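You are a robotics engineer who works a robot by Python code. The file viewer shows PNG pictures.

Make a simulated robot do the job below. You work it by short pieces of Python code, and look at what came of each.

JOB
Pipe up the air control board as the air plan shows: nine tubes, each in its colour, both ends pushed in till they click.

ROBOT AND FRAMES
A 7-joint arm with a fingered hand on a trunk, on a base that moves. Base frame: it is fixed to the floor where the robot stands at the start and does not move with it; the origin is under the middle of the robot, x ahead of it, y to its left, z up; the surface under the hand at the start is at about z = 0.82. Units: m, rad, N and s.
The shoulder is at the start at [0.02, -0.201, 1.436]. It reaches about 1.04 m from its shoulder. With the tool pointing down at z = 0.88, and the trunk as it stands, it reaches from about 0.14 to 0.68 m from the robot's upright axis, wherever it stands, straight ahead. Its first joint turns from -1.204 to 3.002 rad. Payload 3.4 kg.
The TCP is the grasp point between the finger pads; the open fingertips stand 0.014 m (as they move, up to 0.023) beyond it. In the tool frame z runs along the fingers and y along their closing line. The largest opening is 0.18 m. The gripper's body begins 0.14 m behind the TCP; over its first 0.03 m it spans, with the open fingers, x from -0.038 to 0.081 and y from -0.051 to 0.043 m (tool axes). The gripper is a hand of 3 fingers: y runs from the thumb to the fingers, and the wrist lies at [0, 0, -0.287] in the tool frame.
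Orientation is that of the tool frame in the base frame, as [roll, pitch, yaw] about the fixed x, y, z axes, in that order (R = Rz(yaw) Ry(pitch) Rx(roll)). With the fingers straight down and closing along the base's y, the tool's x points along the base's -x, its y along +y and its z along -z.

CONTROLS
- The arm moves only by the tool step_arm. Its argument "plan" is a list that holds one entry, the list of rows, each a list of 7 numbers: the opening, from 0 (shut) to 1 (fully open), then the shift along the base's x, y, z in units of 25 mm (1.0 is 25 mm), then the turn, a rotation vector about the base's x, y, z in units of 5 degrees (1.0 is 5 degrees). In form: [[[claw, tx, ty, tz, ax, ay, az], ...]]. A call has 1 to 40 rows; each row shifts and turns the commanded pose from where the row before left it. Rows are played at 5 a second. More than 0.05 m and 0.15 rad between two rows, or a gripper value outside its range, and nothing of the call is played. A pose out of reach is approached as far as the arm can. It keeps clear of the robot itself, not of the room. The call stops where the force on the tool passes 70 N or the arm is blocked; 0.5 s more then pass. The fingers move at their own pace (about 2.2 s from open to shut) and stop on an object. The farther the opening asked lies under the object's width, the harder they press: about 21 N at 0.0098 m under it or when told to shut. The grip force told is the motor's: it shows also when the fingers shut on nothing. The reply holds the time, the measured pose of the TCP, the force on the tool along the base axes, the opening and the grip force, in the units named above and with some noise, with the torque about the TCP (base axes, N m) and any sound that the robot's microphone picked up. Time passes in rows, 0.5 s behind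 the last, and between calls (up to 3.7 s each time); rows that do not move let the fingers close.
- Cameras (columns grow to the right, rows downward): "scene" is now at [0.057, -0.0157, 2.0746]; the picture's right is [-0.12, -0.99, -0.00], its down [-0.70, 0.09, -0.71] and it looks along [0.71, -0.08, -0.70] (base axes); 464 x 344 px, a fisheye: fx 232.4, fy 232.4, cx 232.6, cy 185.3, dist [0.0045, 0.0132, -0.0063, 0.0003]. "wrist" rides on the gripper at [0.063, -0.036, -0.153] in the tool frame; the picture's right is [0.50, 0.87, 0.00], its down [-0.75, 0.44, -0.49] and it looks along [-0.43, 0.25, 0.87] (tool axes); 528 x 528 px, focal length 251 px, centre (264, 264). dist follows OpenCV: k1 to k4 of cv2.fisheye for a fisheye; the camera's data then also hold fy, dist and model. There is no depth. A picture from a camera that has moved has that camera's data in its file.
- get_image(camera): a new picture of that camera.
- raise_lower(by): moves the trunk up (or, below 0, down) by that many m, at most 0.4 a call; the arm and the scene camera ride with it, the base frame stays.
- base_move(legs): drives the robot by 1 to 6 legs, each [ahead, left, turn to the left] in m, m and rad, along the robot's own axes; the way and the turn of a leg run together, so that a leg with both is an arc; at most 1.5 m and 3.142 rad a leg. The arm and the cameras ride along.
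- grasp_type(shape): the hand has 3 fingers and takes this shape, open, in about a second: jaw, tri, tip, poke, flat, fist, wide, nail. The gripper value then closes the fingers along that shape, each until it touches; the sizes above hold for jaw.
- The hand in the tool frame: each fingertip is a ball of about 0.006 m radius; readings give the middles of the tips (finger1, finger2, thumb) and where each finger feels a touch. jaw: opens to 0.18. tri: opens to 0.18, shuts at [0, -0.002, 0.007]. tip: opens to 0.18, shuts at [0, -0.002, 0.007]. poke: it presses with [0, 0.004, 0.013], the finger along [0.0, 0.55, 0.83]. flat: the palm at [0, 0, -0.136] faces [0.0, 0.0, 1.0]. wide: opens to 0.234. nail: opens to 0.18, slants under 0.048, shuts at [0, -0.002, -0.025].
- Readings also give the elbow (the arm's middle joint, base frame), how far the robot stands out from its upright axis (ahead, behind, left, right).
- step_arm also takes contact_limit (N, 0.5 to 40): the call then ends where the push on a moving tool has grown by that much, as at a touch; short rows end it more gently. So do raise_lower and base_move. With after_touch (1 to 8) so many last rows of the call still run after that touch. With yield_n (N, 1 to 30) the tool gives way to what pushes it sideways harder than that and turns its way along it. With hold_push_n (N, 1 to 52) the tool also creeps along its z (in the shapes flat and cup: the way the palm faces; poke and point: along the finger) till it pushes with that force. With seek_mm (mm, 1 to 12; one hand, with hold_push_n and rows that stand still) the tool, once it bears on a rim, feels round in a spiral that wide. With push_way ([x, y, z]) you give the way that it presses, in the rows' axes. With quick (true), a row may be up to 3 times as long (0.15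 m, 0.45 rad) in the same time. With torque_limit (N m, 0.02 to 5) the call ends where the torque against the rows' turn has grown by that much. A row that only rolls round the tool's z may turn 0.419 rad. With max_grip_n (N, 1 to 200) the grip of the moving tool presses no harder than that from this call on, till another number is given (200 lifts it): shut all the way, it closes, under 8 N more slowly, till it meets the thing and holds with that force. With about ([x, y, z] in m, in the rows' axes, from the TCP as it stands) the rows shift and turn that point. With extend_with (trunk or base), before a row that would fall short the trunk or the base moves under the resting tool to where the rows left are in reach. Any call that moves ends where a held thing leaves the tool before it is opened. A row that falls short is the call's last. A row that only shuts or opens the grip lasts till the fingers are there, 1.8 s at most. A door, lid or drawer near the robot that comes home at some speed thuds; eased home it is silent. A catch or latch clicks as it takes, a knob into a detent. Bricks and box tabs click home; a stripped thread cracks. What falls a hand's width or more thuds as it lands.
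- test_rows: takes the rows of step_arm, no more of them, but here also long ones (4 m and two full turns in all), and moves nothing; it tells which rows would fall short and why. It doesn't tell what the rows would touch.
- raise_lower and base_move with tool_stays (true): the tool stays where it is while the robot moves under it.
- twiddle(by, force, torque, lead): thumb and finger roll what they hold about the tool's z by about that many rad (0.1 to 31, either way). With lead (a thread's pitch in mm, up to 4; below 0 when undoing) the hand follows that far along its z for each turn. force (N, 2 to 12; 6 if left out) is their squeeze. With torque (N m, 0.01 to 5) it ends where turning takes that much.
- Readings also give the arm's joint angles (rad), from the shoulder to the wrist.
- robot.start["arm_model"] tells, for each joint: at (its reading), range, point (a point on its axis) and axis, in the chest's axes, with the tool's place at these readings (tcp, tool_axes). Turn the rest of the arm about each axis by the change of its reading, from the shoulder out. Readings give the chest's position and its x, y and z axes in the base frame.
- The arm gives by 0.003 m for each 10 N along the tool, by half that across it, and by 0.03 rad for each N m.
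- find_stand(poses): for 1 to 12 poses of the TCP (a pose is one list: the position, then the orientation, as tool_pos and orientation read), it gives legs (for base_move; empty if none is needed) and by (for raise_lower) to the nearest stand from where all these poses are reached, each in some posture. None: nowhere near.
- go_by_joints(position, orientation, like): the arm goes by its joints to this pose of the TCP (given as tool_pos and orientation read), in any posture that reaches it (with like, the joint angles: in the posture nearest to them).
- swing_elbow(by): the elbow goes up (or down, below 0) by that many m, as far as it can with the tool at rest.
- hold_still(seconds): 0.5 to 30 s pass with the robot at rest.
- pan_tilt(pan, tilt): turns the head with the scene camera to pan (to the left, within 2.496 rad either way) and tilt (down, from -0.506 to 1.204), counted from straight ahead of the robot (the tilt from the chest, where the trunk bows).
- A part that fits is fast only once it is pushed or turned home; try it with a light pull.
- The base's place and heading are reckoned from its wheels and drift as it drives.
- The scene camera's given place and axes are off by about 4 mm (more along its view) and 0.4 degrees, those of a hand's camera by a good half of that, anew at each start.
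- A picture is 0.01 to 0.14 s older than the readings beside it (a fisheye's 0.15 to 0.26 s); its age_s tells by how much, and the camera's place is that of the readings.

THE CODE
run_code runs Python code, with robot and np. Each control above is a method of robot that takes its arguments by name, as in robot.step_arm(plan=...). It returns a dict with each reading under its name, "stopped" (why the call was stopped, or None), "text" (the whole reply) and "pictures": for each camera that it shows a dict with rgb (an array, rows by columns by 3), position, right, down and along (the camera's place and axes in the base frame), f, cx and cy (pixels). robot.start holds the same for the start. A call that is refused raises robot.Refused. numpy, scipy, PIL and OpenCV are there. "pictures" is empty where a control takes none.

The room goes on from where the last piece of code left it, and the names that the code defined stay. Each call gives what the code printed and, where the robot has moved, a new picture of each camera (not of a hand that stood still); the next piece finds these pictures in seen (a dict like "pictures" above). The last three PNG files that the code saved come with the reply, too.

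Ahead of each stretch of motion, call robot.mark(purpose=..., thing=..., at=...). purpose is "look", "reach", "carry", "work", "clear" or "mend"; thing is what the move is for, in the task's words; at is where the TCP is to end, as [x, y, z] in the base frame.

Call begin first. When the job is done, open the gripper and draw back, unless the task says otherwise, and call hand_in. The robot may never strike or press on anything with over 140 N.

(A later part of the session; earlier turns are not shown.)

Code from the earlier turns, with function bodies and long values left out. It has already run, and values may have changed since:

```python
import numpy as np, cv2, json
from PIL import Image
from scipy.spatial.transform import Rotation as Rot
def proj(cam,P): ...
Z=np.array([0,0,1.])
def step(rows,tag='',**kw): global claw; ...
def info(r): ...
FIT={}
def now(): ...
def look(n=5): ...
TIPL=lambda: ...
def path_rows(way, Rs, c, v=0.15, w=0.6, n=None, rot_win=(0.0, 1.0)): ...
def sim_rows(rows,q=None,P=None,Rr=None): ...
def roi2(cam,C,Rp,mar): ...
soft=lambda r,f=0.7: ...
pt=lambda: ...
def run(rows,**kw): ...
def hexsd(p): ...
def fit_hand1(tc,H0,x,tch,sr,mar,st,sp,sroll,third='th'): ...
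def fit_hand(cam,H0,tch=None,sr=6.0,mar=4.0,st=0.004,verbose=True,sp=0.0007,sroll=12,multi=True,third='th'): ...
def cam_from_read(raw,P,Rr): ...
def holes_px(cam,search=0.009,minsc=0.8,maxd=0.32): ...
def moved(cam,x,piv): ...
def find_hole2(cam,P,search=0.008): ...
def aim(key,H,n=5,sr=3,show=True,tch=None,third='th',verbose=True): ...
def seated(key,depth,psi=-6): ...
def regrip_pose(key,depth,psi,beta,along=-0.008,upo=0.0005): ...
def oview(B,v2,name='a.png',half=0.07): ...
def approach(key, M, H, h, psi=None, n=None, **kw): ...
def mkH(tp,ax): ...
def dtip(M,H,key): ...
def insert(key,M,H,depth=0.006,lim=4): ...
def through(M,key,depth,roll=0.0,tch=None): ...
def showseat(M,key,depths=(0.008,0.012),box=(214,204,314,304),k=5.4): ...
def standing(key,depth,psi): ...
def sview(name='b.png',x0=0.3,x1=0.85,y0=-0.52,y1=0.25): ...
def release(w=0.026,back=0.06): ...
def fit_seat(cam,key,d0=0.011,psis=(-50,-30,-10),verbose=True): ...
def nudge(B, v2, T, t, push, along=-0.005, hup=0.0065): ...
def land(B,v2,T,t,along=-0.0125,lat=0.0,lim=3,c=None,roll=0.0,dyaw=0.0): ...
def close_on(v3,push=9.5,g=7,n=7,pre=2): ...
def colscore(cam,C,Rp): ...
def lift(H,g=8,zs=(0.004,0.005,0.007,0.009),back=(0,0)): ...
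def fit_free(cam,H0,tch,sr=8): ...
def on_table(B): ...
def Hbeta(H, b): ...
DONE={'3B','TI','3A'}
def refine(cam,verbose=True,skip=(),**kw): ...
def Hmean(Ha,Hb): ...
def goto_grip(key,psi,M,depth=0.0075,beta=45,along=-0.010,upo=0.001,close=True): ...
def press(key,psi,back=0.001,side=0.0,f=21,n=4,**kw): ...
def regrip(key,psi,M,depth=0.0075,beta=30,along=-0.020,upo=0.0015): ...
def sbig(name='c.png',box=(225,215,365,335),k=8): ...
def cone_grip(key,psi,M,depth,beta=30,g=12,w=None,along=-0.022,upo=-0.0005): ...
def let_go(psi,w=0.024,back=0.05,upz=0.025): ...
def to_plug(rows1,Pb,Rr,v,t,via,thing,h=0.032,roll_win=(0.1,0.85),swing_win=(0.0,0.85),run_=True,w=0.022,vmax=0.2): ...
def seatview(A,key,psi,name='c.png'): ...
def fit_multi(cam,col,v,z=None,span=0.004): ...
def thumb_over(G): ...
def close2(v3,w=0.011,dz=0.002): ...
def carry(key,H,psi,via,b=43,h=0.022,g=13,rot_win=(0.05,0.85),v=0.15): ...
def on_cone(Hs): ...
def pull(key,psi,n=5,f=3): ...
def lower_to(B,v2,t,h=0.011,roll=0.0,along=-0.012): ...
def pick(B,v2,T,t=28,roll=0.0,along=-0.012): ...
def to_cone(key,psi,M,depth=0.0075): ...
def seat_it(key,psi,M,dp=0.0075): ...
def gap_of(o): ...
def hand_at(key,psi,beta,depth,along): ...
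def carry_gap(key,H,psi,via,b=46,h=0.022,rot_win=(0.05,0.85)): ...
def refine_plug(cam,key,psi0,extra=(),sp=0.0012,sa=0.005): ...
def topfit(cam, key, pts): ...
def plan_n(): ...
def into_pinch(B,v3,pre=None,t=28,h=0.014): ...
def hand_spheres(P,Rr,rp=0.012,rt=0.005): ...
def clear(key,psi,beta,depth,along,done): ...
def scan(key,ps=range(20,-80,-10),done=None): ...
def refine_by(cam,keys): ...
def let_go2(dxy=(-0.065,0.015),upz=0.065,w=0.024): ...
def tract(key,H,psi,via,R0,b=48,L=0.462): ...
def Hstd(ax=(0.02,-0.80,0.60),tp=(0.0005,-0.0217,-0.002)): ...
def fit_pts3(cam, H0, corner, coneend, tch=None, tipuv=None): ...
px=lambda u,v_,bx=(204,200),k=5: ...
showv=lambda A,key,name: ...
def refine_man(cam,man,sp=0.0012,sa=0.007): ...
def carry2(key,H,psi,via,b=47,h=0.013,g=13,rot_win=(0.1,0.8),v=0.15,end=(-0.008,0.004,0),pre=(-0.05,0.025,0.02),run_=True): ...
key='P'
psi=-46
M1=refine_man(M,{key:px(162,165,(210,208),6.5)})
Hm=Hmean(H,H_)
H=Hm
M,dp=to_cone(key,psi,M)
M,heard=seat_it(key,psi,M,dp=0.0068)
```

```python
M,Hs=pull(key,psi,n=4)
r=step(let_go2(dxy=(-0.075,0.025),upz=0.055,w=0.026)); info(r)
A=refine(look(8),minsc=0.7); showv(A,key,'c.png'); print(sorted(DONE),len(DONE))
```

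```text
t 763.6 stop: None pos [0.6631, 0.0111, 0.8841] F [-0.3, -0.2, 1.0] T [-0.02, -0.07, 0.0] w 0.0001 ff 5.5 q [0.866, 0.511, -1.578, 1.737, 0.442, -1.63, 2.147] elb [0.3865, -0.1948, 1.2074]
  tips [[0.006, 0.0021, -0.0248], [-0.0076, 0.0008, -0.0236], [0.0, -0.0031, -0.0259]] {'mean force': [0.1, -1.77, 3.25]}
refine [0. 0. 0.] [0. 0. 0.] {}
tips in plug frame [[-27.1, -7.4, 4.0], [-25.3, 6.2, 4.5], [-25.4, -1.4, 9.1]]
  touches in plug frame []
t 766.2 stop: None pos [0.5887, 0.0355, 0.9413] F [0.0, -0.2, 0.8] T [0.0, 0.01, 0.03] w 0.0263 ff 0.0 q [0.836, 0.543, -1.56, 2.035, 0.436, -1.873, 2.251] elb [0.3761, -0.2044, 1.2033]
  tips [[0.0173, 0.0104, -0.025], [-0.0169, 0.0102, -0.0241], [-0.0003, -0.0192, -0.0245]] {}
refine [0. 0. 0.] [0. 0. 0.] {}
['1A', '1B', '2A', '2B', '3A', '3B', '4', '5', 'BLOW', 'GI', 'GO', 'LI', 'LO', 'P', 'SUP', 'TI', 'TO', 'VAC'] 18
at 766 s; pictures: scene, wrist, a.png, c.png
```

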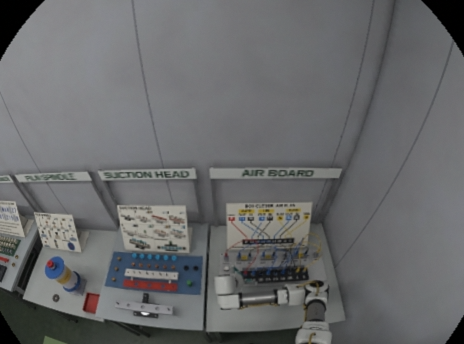

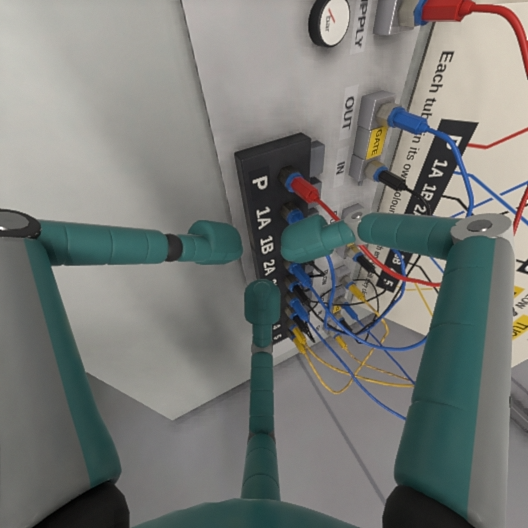

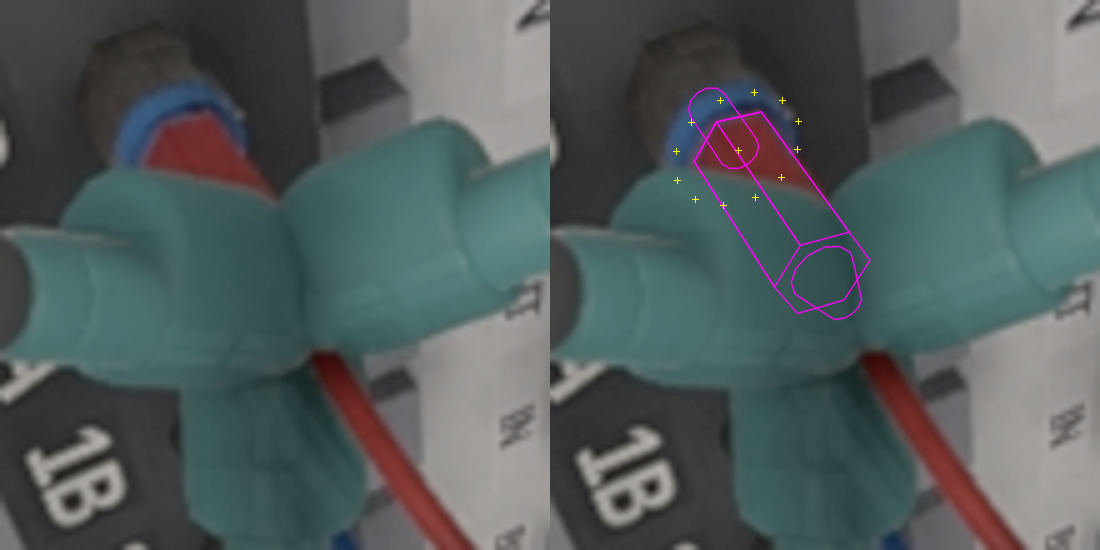

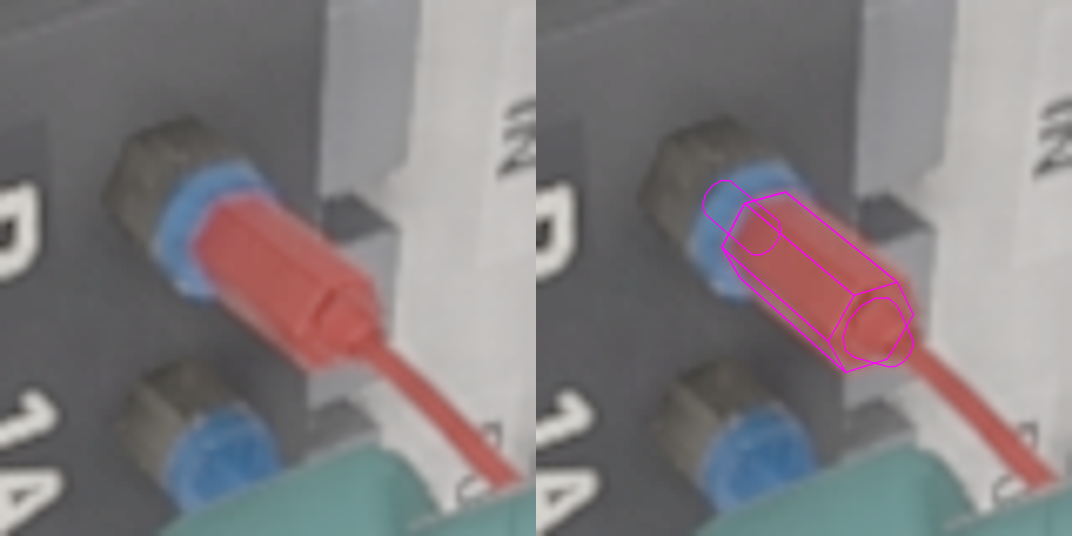

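```python
P,Rr=now(); print(P,np.round(Rr,3)); print('cam',A['position'],A['along'],A['right'],A['down'])
print({k:np.round(v_,4).tolist() for k,v_ in FIT.items()})
camt=np.array([0.063,-0.036,-0.153]); al=np.array([-0.43,0.25,0.87]); al/=np.linalg.norm(al)
def view_pose(C,target,roll=0):
    a0=Rr@al; a1=np.array(target)-C; a1/=np.linalg.norm(a1)
    az=np.arctan2(a1[1],a1[0])-np.arctan2(a0[1],a0[0]); R1=Rot.from_rotvec([0,0,az]).as_matrix()@Rr; a0=R1@al
    ax=np.cross(a0,a1); R1=Rot.from_rotvec(ax/np.linalg.norm(ax)*np.arctan2(np.linalg.norm(ax),a0@a1)).as_matrix()@R1
    R1=Rot.from_rotvec(a1*np.radians(roll)).as_matrix()@R1
    return C-R1@camt,R1
for C,tg,ro in (([0.40,-0.08,1.06],[0.66,-0.15,0.87],0),([0.40,-0.08,1.06],[0.66,-0.15,0.87],40),([0.40,-0.08,1.06],[0.66,-0.15,0.87],-40),([0.38,0.0,1.06],[0.66,-0.15,0.87],0)):
    P1,R1=view_pose(np.array(C),tg,ro); print(np.round(P1,3),'z',np.round(R1[:,2],2),'turn',np.degrees(Rot.from_matrix(R1@Rr.T).magnitude()))
```

```text
[0.58967888 0.0377028  0.94022543] [[ 0.717  0.601  0.354]
 [ 0.697 -0.621 -0.358]
 [ 0.004  0.504 -0.864]]
cam [0.56034516 0.15888647 1.05497251] [ 0.15034488 -0.76398693 -0.62747142] [ 0.87865413 -0.18766988  0.43902954] [-0.45317032 -0.6173362   0.64306507]
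{'P': [0.6585, 0.0169, 0.8672], '1A': [0.6539, -0.025, 0.8672], '1B': [0.649, -0.0669, 0.8672], '2A': [0.6443, -0.1088, 0.8672], '2B': [0.6394, -0.1506, 0.8672], '3A': [0.6347, -0.1922, 0.8672], '3B': [0.6301, -0.2339, 0.8672], '4': [0.6252, -0.2755, 0.8672], '5': [0.6208, -0.3172, 0.8672], 'SUP': [0.7858, 0.1114, 0.8672], 'GO': [0.7772, 0.0364, 0.8672], 'GI': [0.7703, -0.0237, 0.8672], 'LI': [0.7541, -0.1632, 0.8672], 'BLOW': [0.7457, -0.2377, 0.8672], 'TO': [0.7382, -0.302, 0.8672], 'TI': [0.7313, -0.3614, 0.8672], 'VAC': [0.7225, -0.4368, 0.8672], 'LO': [0.7607, -0.1036, 0.8672]}
[ 0.529 -0.108  0.954] z [ 0.53  0.15 -0.84] turn 63.937382194995465
[ 0.534 -0.103  0.959] z [ 0.73  0.3  -0.61] turn 50.08700881391182
[ 0.526 -0.116  0.952] z [ 0.4  -0.16 -0.9 ] turn 92.99812894533522
[ 0.506 -0.06   0.964] z [ 0.6  -0.01 -0.8 ] turn 51.30678568159123
at 766 s; pictures: none, as the robot has not moved
```

```python
P1,R1=view_pose(np.array([0.375,-0.09,1.035]),[0.66,-0.15,0.865],35); print(np.round(P1,3),np.round(R1,2))
rows=path_rows([P,np.array([0.50,0.04,0.96]),P1],[Rr,R1],0.15,v=0.15,w=0.55,rot_win=(0.15,0.95))
n=len(rows)
for i,r_ in enumerate(rows): r_[0]=float(np.interp(i,[1,n-3],[0.15,1.0]))
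print(n,gap_of(sim_rows(rows))); t_=robot.test_rows(plan=[rows])['text']; print(t_[:120])
if t_.startswith('every row'):
    robot.mark(purpose='clear',thing='open the hand and draw back from the finished air board',at=P1.tolist())
    r=step(rows); info(r)
    V=look(12); im=cv2.resize(V['rgb'].astype(np.float32),None,fx=2.2,fy=2.2,interpolation=cv2.INTER_CUBIC); Image.fromarray(np.clip(im*1.4,0,255).astype(np.uint8)).save('a.png')
```

```text
[ 0.518 -0.108  0.945] [[-0.08  0.67  0.74]
 [ 0.92 -0.24  0.32]
 [ 0.39  0.71 -0.59]]
min wall gap elbow 0.013 wrist 0.242 err 0.0001 min|q6| 0.49 end q [ 0.63  1.44 -1.76  2.   -1.14 -0.49  2.79] elb [ 0.16 -0.41  1.36]
14 0.012751477109949907
every row is in reach
fingertips at the last pose, as now bent (base frame): [[0.503, -0.104, 0.976], [0.507, -0.135, 0.
t 770.2 stop: None pos [0.5168, -0.1096, 0.9465] F [-0.6, 0.5, -0.2] T [0.01, 0.04, -0.02] w 0.1789 ff 0.0 q [0.602, 1.443, -1.737, 2.023, -1.107, -0.49, 2.751] elb [0.1607, -0.4122, 1.3674]
  tips [[0.0838, 0.0474, 0.0066], [-0.0837, 0.0476, 0.0073], [0.0002, -0.0959, 0.0073]] {}
at 770 s; pictures: scene, wrist, a.png
```

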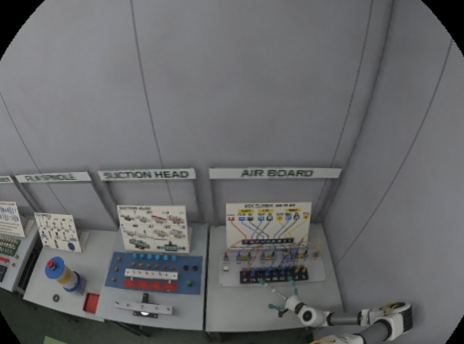

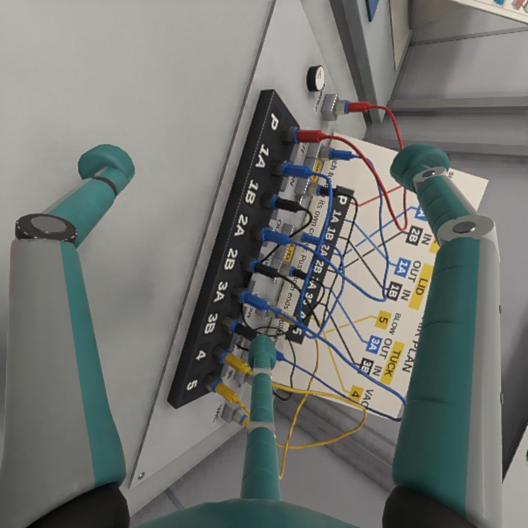

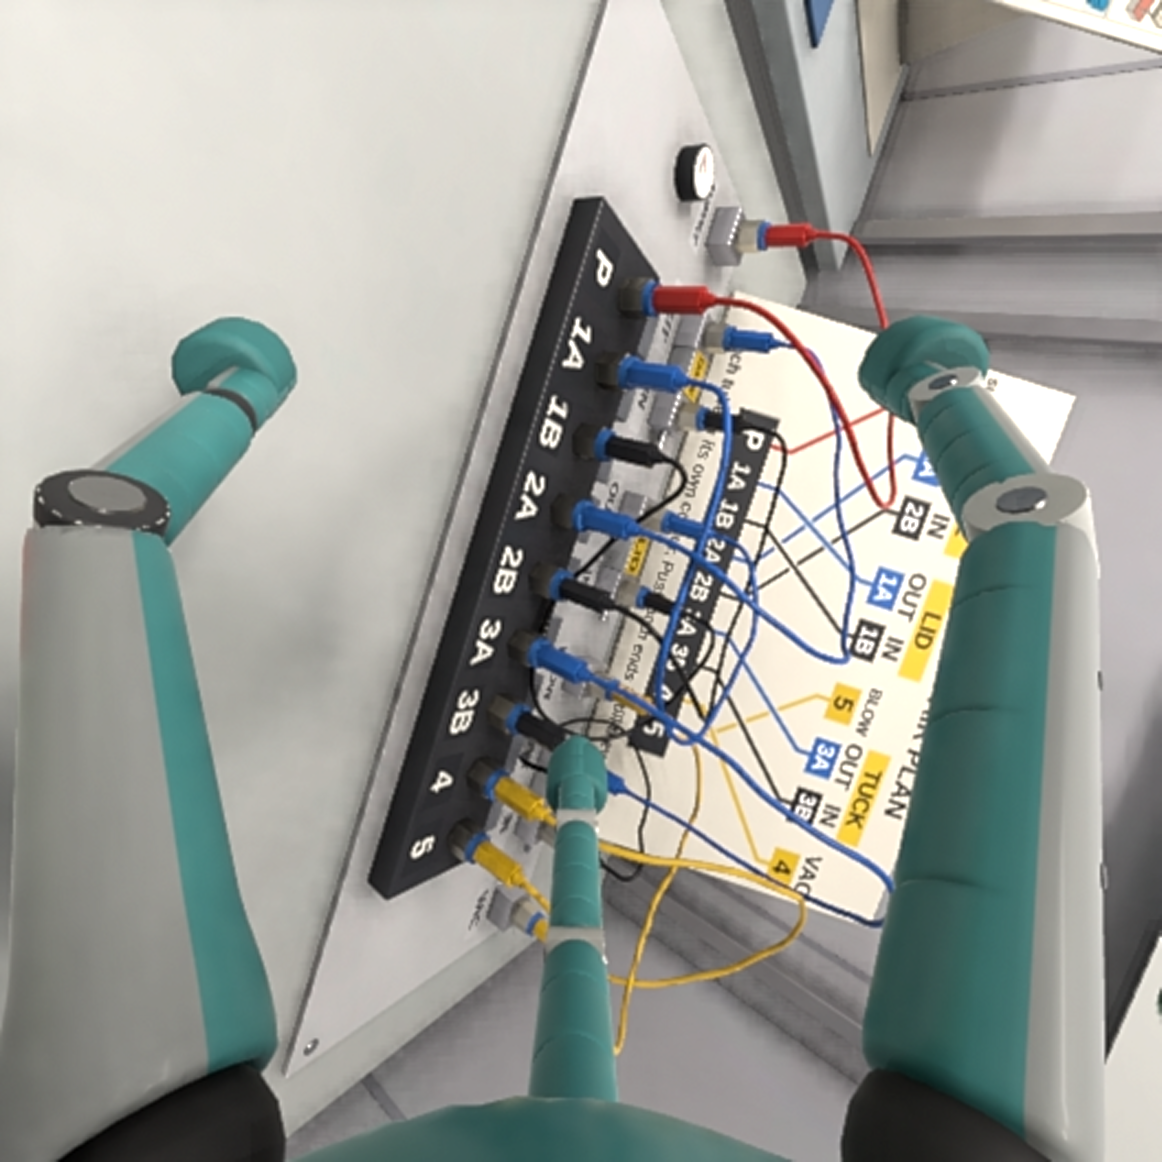

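```python
V=look(20)
keys=['P','1A','1B','2A','2B','3A','3B','4','5','SUP','GO','GI','LO','LI','BLOW','TO','TI','VAC']
tiles=[]
for k in keys:
    c=proj(V,FIT[k]+Z*0.008); up=proj(V,FIT[k]+Z*0.03)-proj(V,FIT[k]); s=np.linalg.norm(up)/0.03; up/=np.linalg.norm(up); rt=np.array([-up[1],up[0]])
    hh,ww=400,190; mm=0.00019*s
    yy,xx=np.mgrid[0:hh,0:ww]; mp=c[None,None]+((xx-ww/2)*mm)[...,None]*rt-((yy-hh*0.55)*mm)[...,None]*up
    t=cv2.remap(V['rgb'].astype(np.float32),mp[...,0].astype(np.float32),mp[...,1].astype(np.float32),cv2.INTER_CUBIC)
    t=np.clip(255*(np.clip(t,0,255)/200)**0.7,0,255).astype(np.uint8); t=np.ascontiguousarray(t)
    for z_ in (0,0.027):
        q=proj(V,FIT[k]+Z*z_)-c; y_=int(hh*0.55-q@up/mm); cv2.line(t,(0,y_),(25,y_),(255,0,255),1); cv2.line(t,(ww-25,y_),(ww,y_),(255,0,255),1)
    cv2.putText(t,k,(4,20),0,0.7,(255,0,255),2); tiles.append(t)
Image.fromarray(np.hstack(tiles[:9])).save('a.png'); Image.fromarray(np.hstack(tiles[9:])).save('b.png')
sbig('c.png',box=(210,195,350,305),k=8)
```

```text
at 770 s; pictures: a.png, b.png, c.png
```

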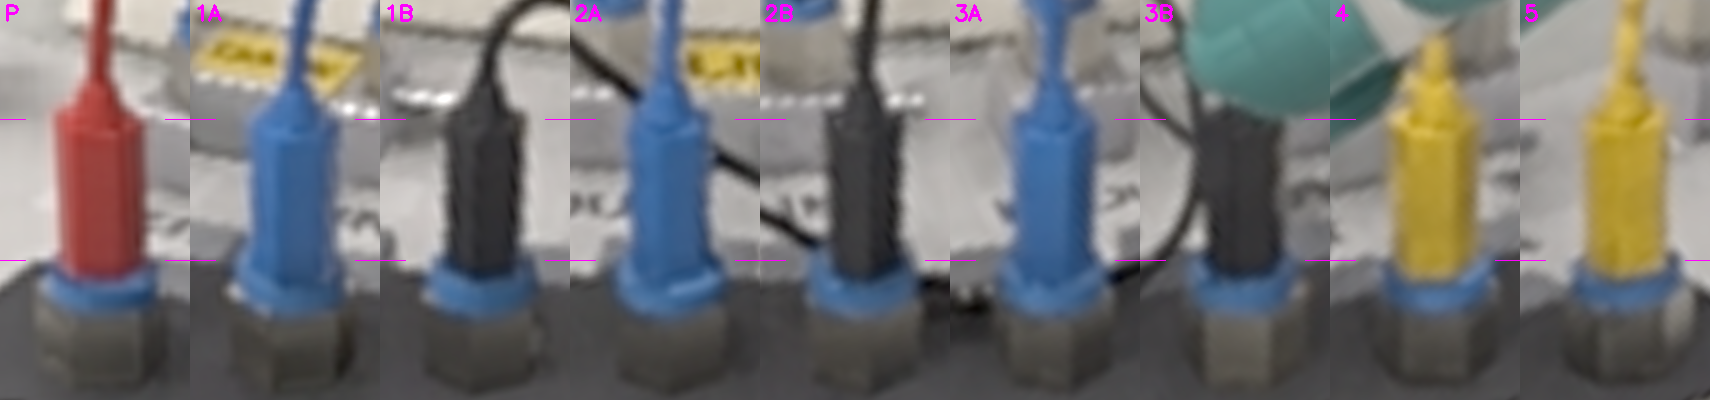

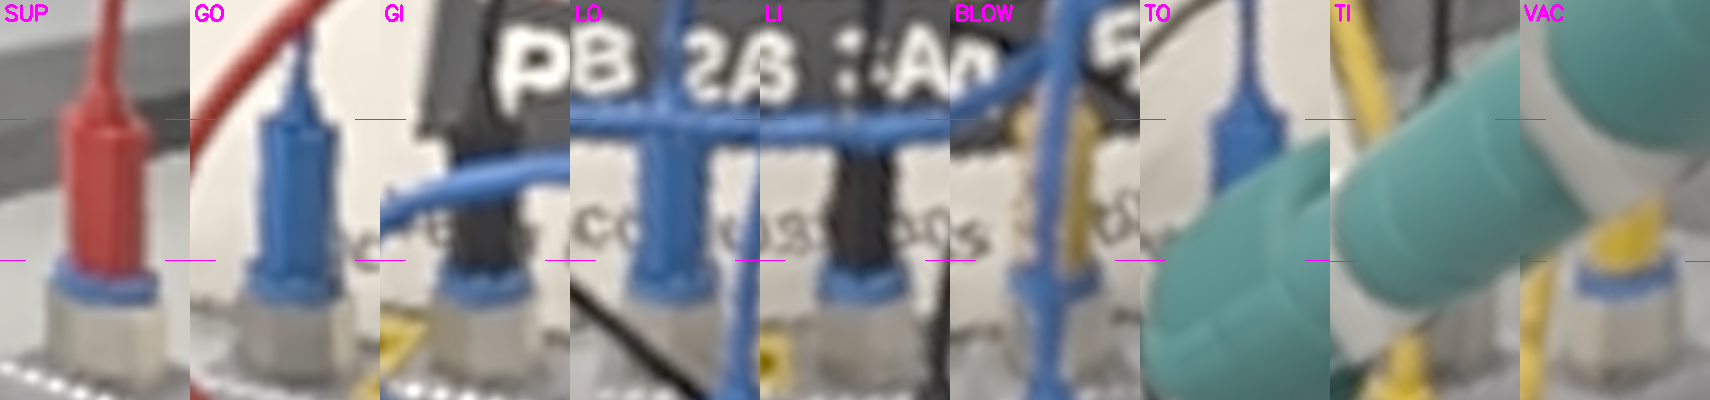

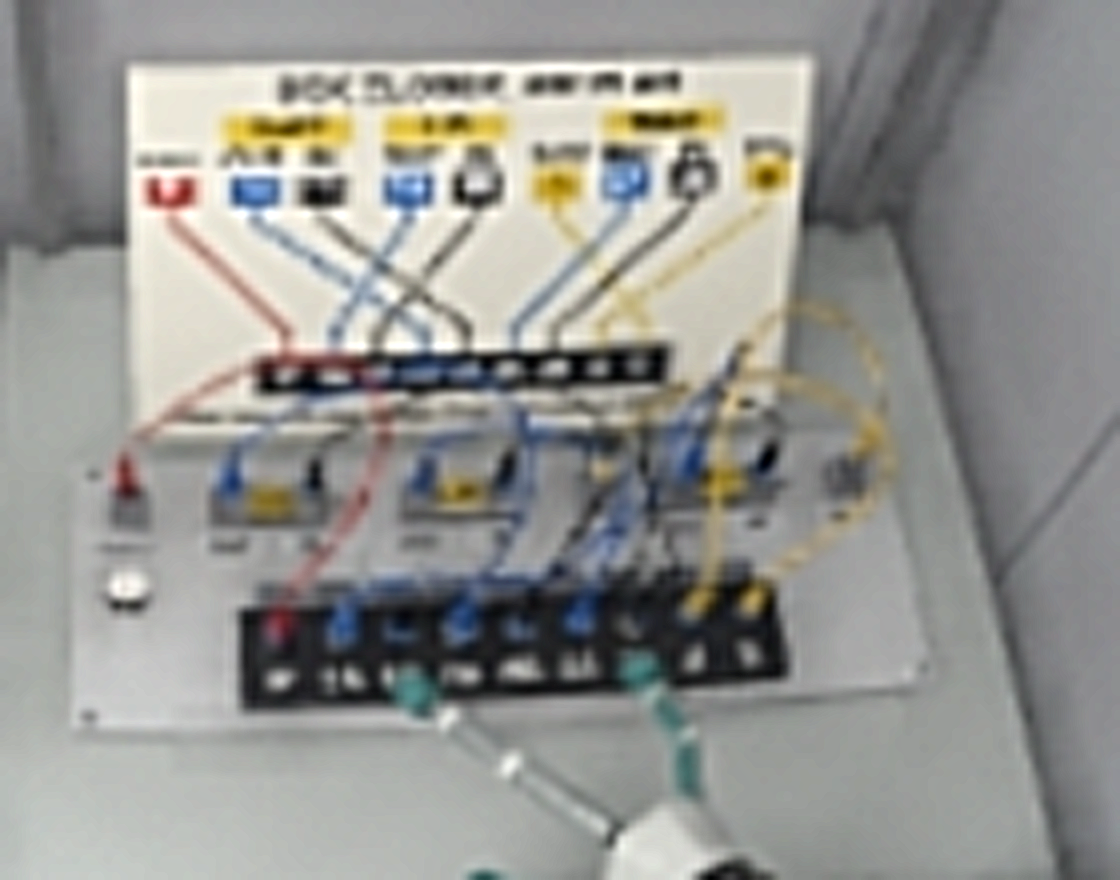

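```python
P,Rr=now()
for dP,rz in (([-0.05,0.10,0.04],-15),([-0.05,0.10,0.04],-25),([-0.04,0.12,0.06],-25),([-0.06,0.08,0.05],-30)):
    R2=Rot.from_rotvec([0,0,np.radians(rz)]).as_matrix()@Rr
    rows=path_rows([P,P+dP],[Rr,R2],1.0,v=0.12,w=0.45); o=sim_rows(rows); print(dP,rz,len(rows),[round(float(x[2][1]),3) for x in o]); print(robot.test_rows(plan=[rows])['text'][:22])
```

```text
min wall gap elbow 0.011 wrist 0.256 err 0.0000 min|q6| 0.55 end q [ 0.49  1.16 -1.84  2.37 -0.74 -1.23  2.33] elb [ 0.19 -0.38  1.27]
[-0.05, 0.1, 0.04] -15 7 [-0.414, -0.412, -0.409, -0.403, -0.395, -0.387, -0.379]
every row is in reach

min wall gap elbow 0.012 wrist 0.260 err 0.0001 min|q6| 0.58 end q [ 0.46  1.03 -1.81  2.37 -0.68 -1.49  2.35] elb [ 0.21 -0.35  1.23]
[-0.05, 0.1, 0.04] -25 7 [-0.414, -0.411, -0.405, -0.395, -0.381, -0.365, -0.352]
every row is in reach

min wall gap elbow 0.012 wrist 0.259 err 0.0001 min|q6| 0.56 end q [ 0.49  0.97 -1.8   2.41 -0.62 -1.56  2.28] elb [ 0.22 -0.34  1.21]
[-0.04, 0.12, 0.06] -25 8 [-0.414, -0.412, -0.407, -0.398, -0.386, -0.37, -0.352, -0.338]
every row is in reach

min wall gap elbow 0.011 wrist 0.257 err 0.0001 min|q6| 0.57 end q [ 0.43  1.04 -1.81  2.41 -0.68 -1.58  2.38] elb [ 0.2  -0.35  1.23]
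[-0.06, 0.08, 0.05] -30 8 [-0.415, -0.413, -0.409, -0.402, -0.392, -0.379, -0.366, -0.354]
every row is in reach
at 770 s; pictures: scene, wrist
```

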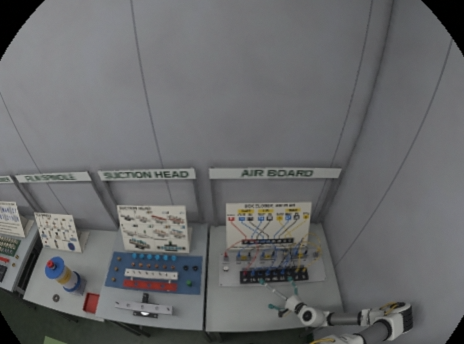

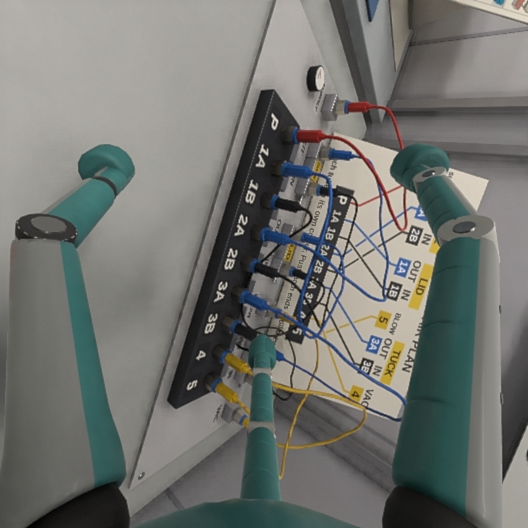

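```python
R2=Rot.from_rotvec([0,0,np.radians(-20)]).as_matrix()@Rr; P2=P+[-0.055,0.12,0.05]
rows=path_rows([P,P+[0.0,0.06,0.02],P2],[Rr,R2],1.0,v=0.12,w=0.45); o=sim_rows(rows); ys=[round(float(x[2][1]),3) for x in o]; print(ys)
t_=robot.test_rows(plan=[rows])['text']
if t_.startswith('every row') and min(ys)>=-0.4135:
    robot.mark(purpose='clear',thing='draw the open hand back from the finished air board',at=P2.tolist())
    r=step(rows); info(r)
    V=look(20); tiles=[]
    for k in keys:
        c=proj(V,FIT[k]+Z*0.008); up=proj(V,FIT[k]+Z*0.03)-proj(V,FIT[k]); s=np.linalg.norm(up)/0.03; up/=np.linalg.norm(up); rt=np.array([-up[1],up[0]])
        hh,ww=400,190; mm=0.00019*s
        yy,xx=np.mgrid[0:hh,0:ww]; mp=c[None,None]+((xx-ww/2)*mm)[...,None]*rt-((yy-hh*0.55)*mm)[...,None]*up
        t=cv2.remap(V['rgb'].astype(np.float32),mp[...,0].astype(np.float32),mp[...,1].astype(np.float32),cv2.INTER_CUBIC)
        t=np.ascontiguousarray(np.clip(255*(np.clip(t,0,255)/200)**0.7,0,255).astype(np.uint8))
        for z_ in (0,0.027):
            q=proj(V,FIT[k]+Z*z_)-c; y_=int(hh*0.55-q@up/mm); cv2.line(t,(0,y_),(25,y_),(255,0,255),1); cv2.line(t,(ww-25,y_),(ww,y_),(255,0,255),1)
        cv2.putText(t,k,(4,20),0,0.7,(255,0,255),2); tiles.append(t)
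    Image.fromarray(np.vstack([np.hstack(tiles[:9]),np.hstack(tiles[9:])])).save('a.png')
    im=cv2.resize(V['rgb'][120:500,170:440].astype(np.float32),None,fx=3.5,fy=3.5,interpolation=cv2.INTER_CUBIC); Image.fromarray(np.rot90(np.clip(im*1.4,0,255).astype(np.uint8))).save('b.png')
```

```text
min wall gap elbow 0.012 wrist 0.259 err 0.0000 min|q6| 0.55 end q [ 0.47  1.04 -1.83  2.4  -0.7  -1.44  2.29] elb [ 0.21 -0.35  1.23]
[-0.414, -0.411, -0.406, -0.398, -0.388, -0.376, -0.364, -0.354]
at 770 s; pictures: scene, wrist
```

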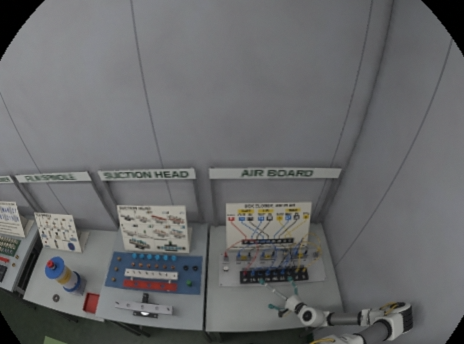

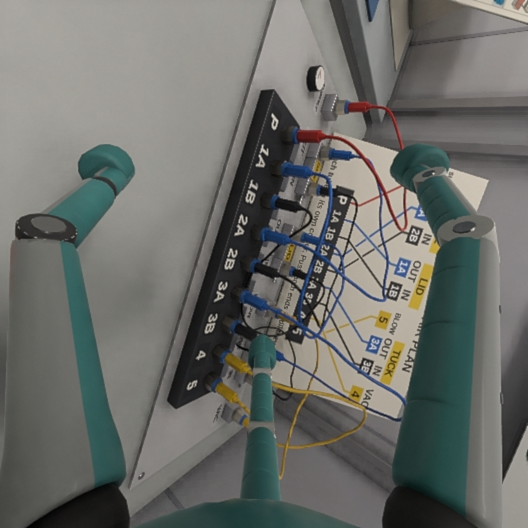

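```python
y0=float(sim_rows([[1,0,0,0,0,0,0]])[0][2][1]); ys=[float(x[2][1]) for x in o]; print(round(y0,4),np.round(ys,4))
if t_.startswith('every row') and min(ys)>=y0-0.0003:
    robot.mark(purpose='clear',thing='draw the open hand back from the finished air board',at=P2.tolist())
    r=step(rows); info(r)
    V=look(20); tiles=[]
    for k in keys:
        c=proj(V,FIT[k]+Z*0.008); up=proj(V,FIT[k]+Z*0.03)-proj(V,FIT[k]); s=np.linalg.norm(up)/0.03; up/=np.linalg.norm(up); rt=np.array([-up[1],up[0]])
        hh,ww=400,190; mm=0.00019*s
        yy,xx=np.mgrid[0:hh,0:ww]; mp=c[None,None]+((xx-ww/2)*mm)[...,None]*rt-((yy-hh*0.55)*mm)[...,None]*up
        t=cv2.remap(V['rgb'].astype(np.float32),mp[...,0].astype(np.float32),mp[...,1].astype(np.float32),cv2.INTER_CUBIC)
        t=np.ascontiguousarray(np.clip(255*(np.clip(t,0,255)/200)**0.7,0,255).astype(np.uint8))
        for z_ in (0,0.027):
            q=proj(V,FIT[k]+Z*z_)-c; y_=int(hh*0.55-q@up/mm); cv2.line(t,(0,y_),(25,y_),(255,0,255),1); cv2.line(t,(ww-25,y_),(ww,y_),(255,0,255),1)
        cv2.putText(t,k,(4,20),0,0.7,(255,0,255),2); tiles.append(t)
    Image.fromarray(np.vstack([np.hstack(tiles[:9]),np.hstack(tiles[9:])])).save('a.png')
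    im=cv2.resize(V['rgb'][120:500,170:440].astype(np.float32),None,fx=3.5,fy=3.5,interpolation=cv2.INTER_CUBIC); Image.fromarray(np.rot90(np.clip(im*1.4,0,255).astype(np.uint8))).save('b.png')
```

```text
min wall gap elbow 0.010 wrist 0.242 err 0.0001 min|q6| 0.48 end q [ 0.61  1.44 -1.73  2.01 -1.11 -0.48  2.76] elb [ 0.16 -0.42  1.36]
-0.4154 [-0.4136 -0.4105 -0.4056 -0.3984 -0.3885 -0.3764 -0.3639 -0.3537]
t 773.0 stop: None pos [0.4625, 0.0112, 0.9964] F [0.3, -0.4, 0.2] T [-0.02, 0.01, -0.02] w 0.1789 ff 0.0 q [0.482, 1.031, -1.85, 2.409, -0.696, -1.464, 2.285] elb [0.2153, -0.3468, 1.2308]
  tips [[0.0838, 0.0474, 0.0066], [-0.0837, 0.0476, 0.0073], [0.0002, -0.0959, 0.0073]] {}
at 773 s; pictures: scene, wrist, a.png, b.png
```

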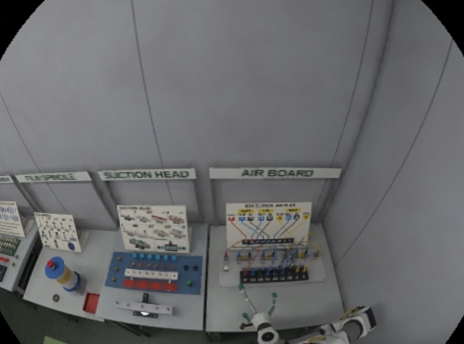

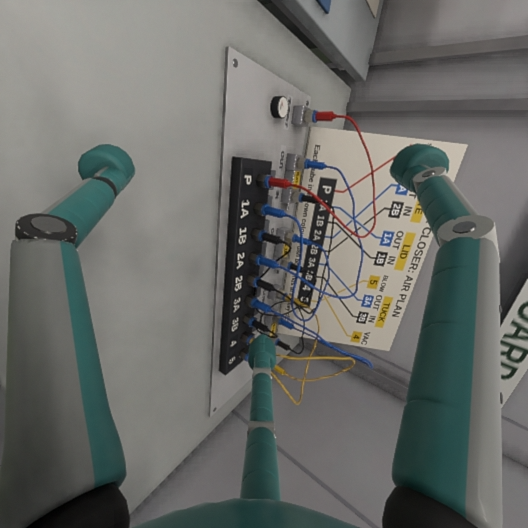

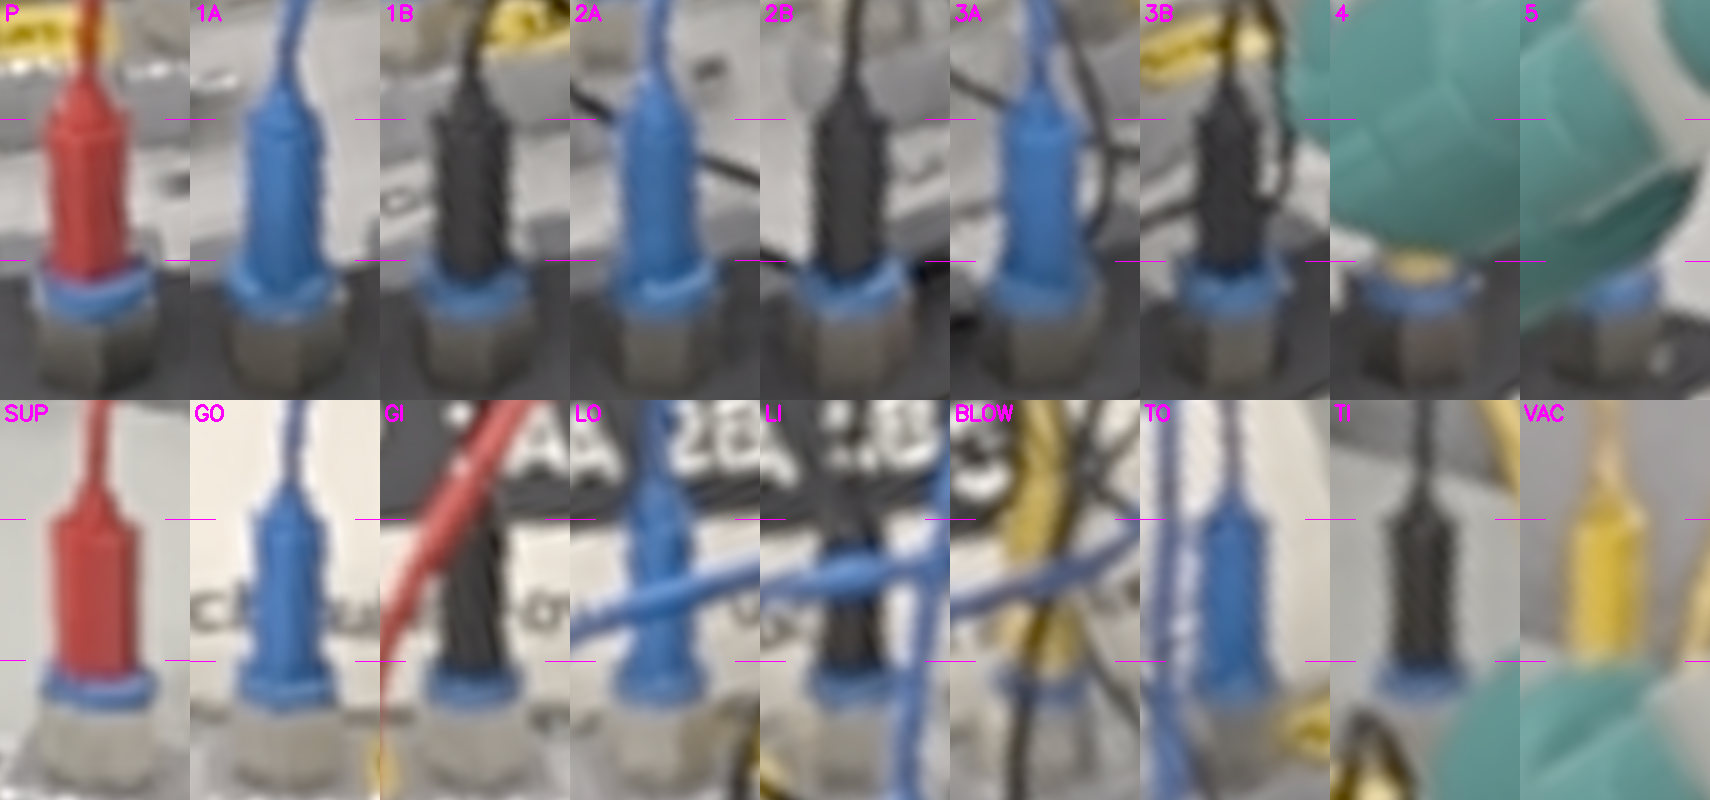

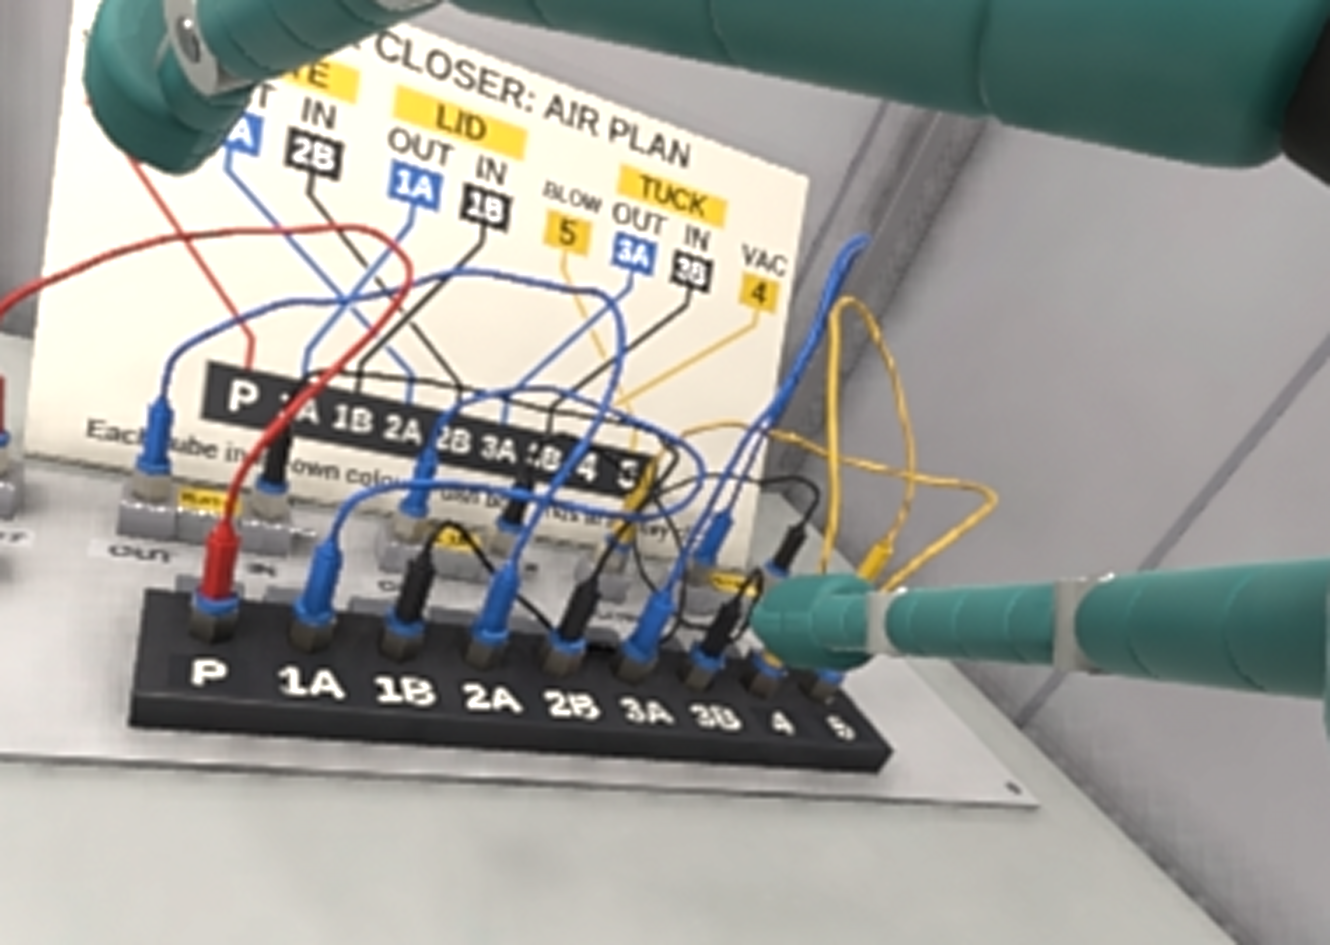

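Request:
hand_in()

```text
Handed in.
```

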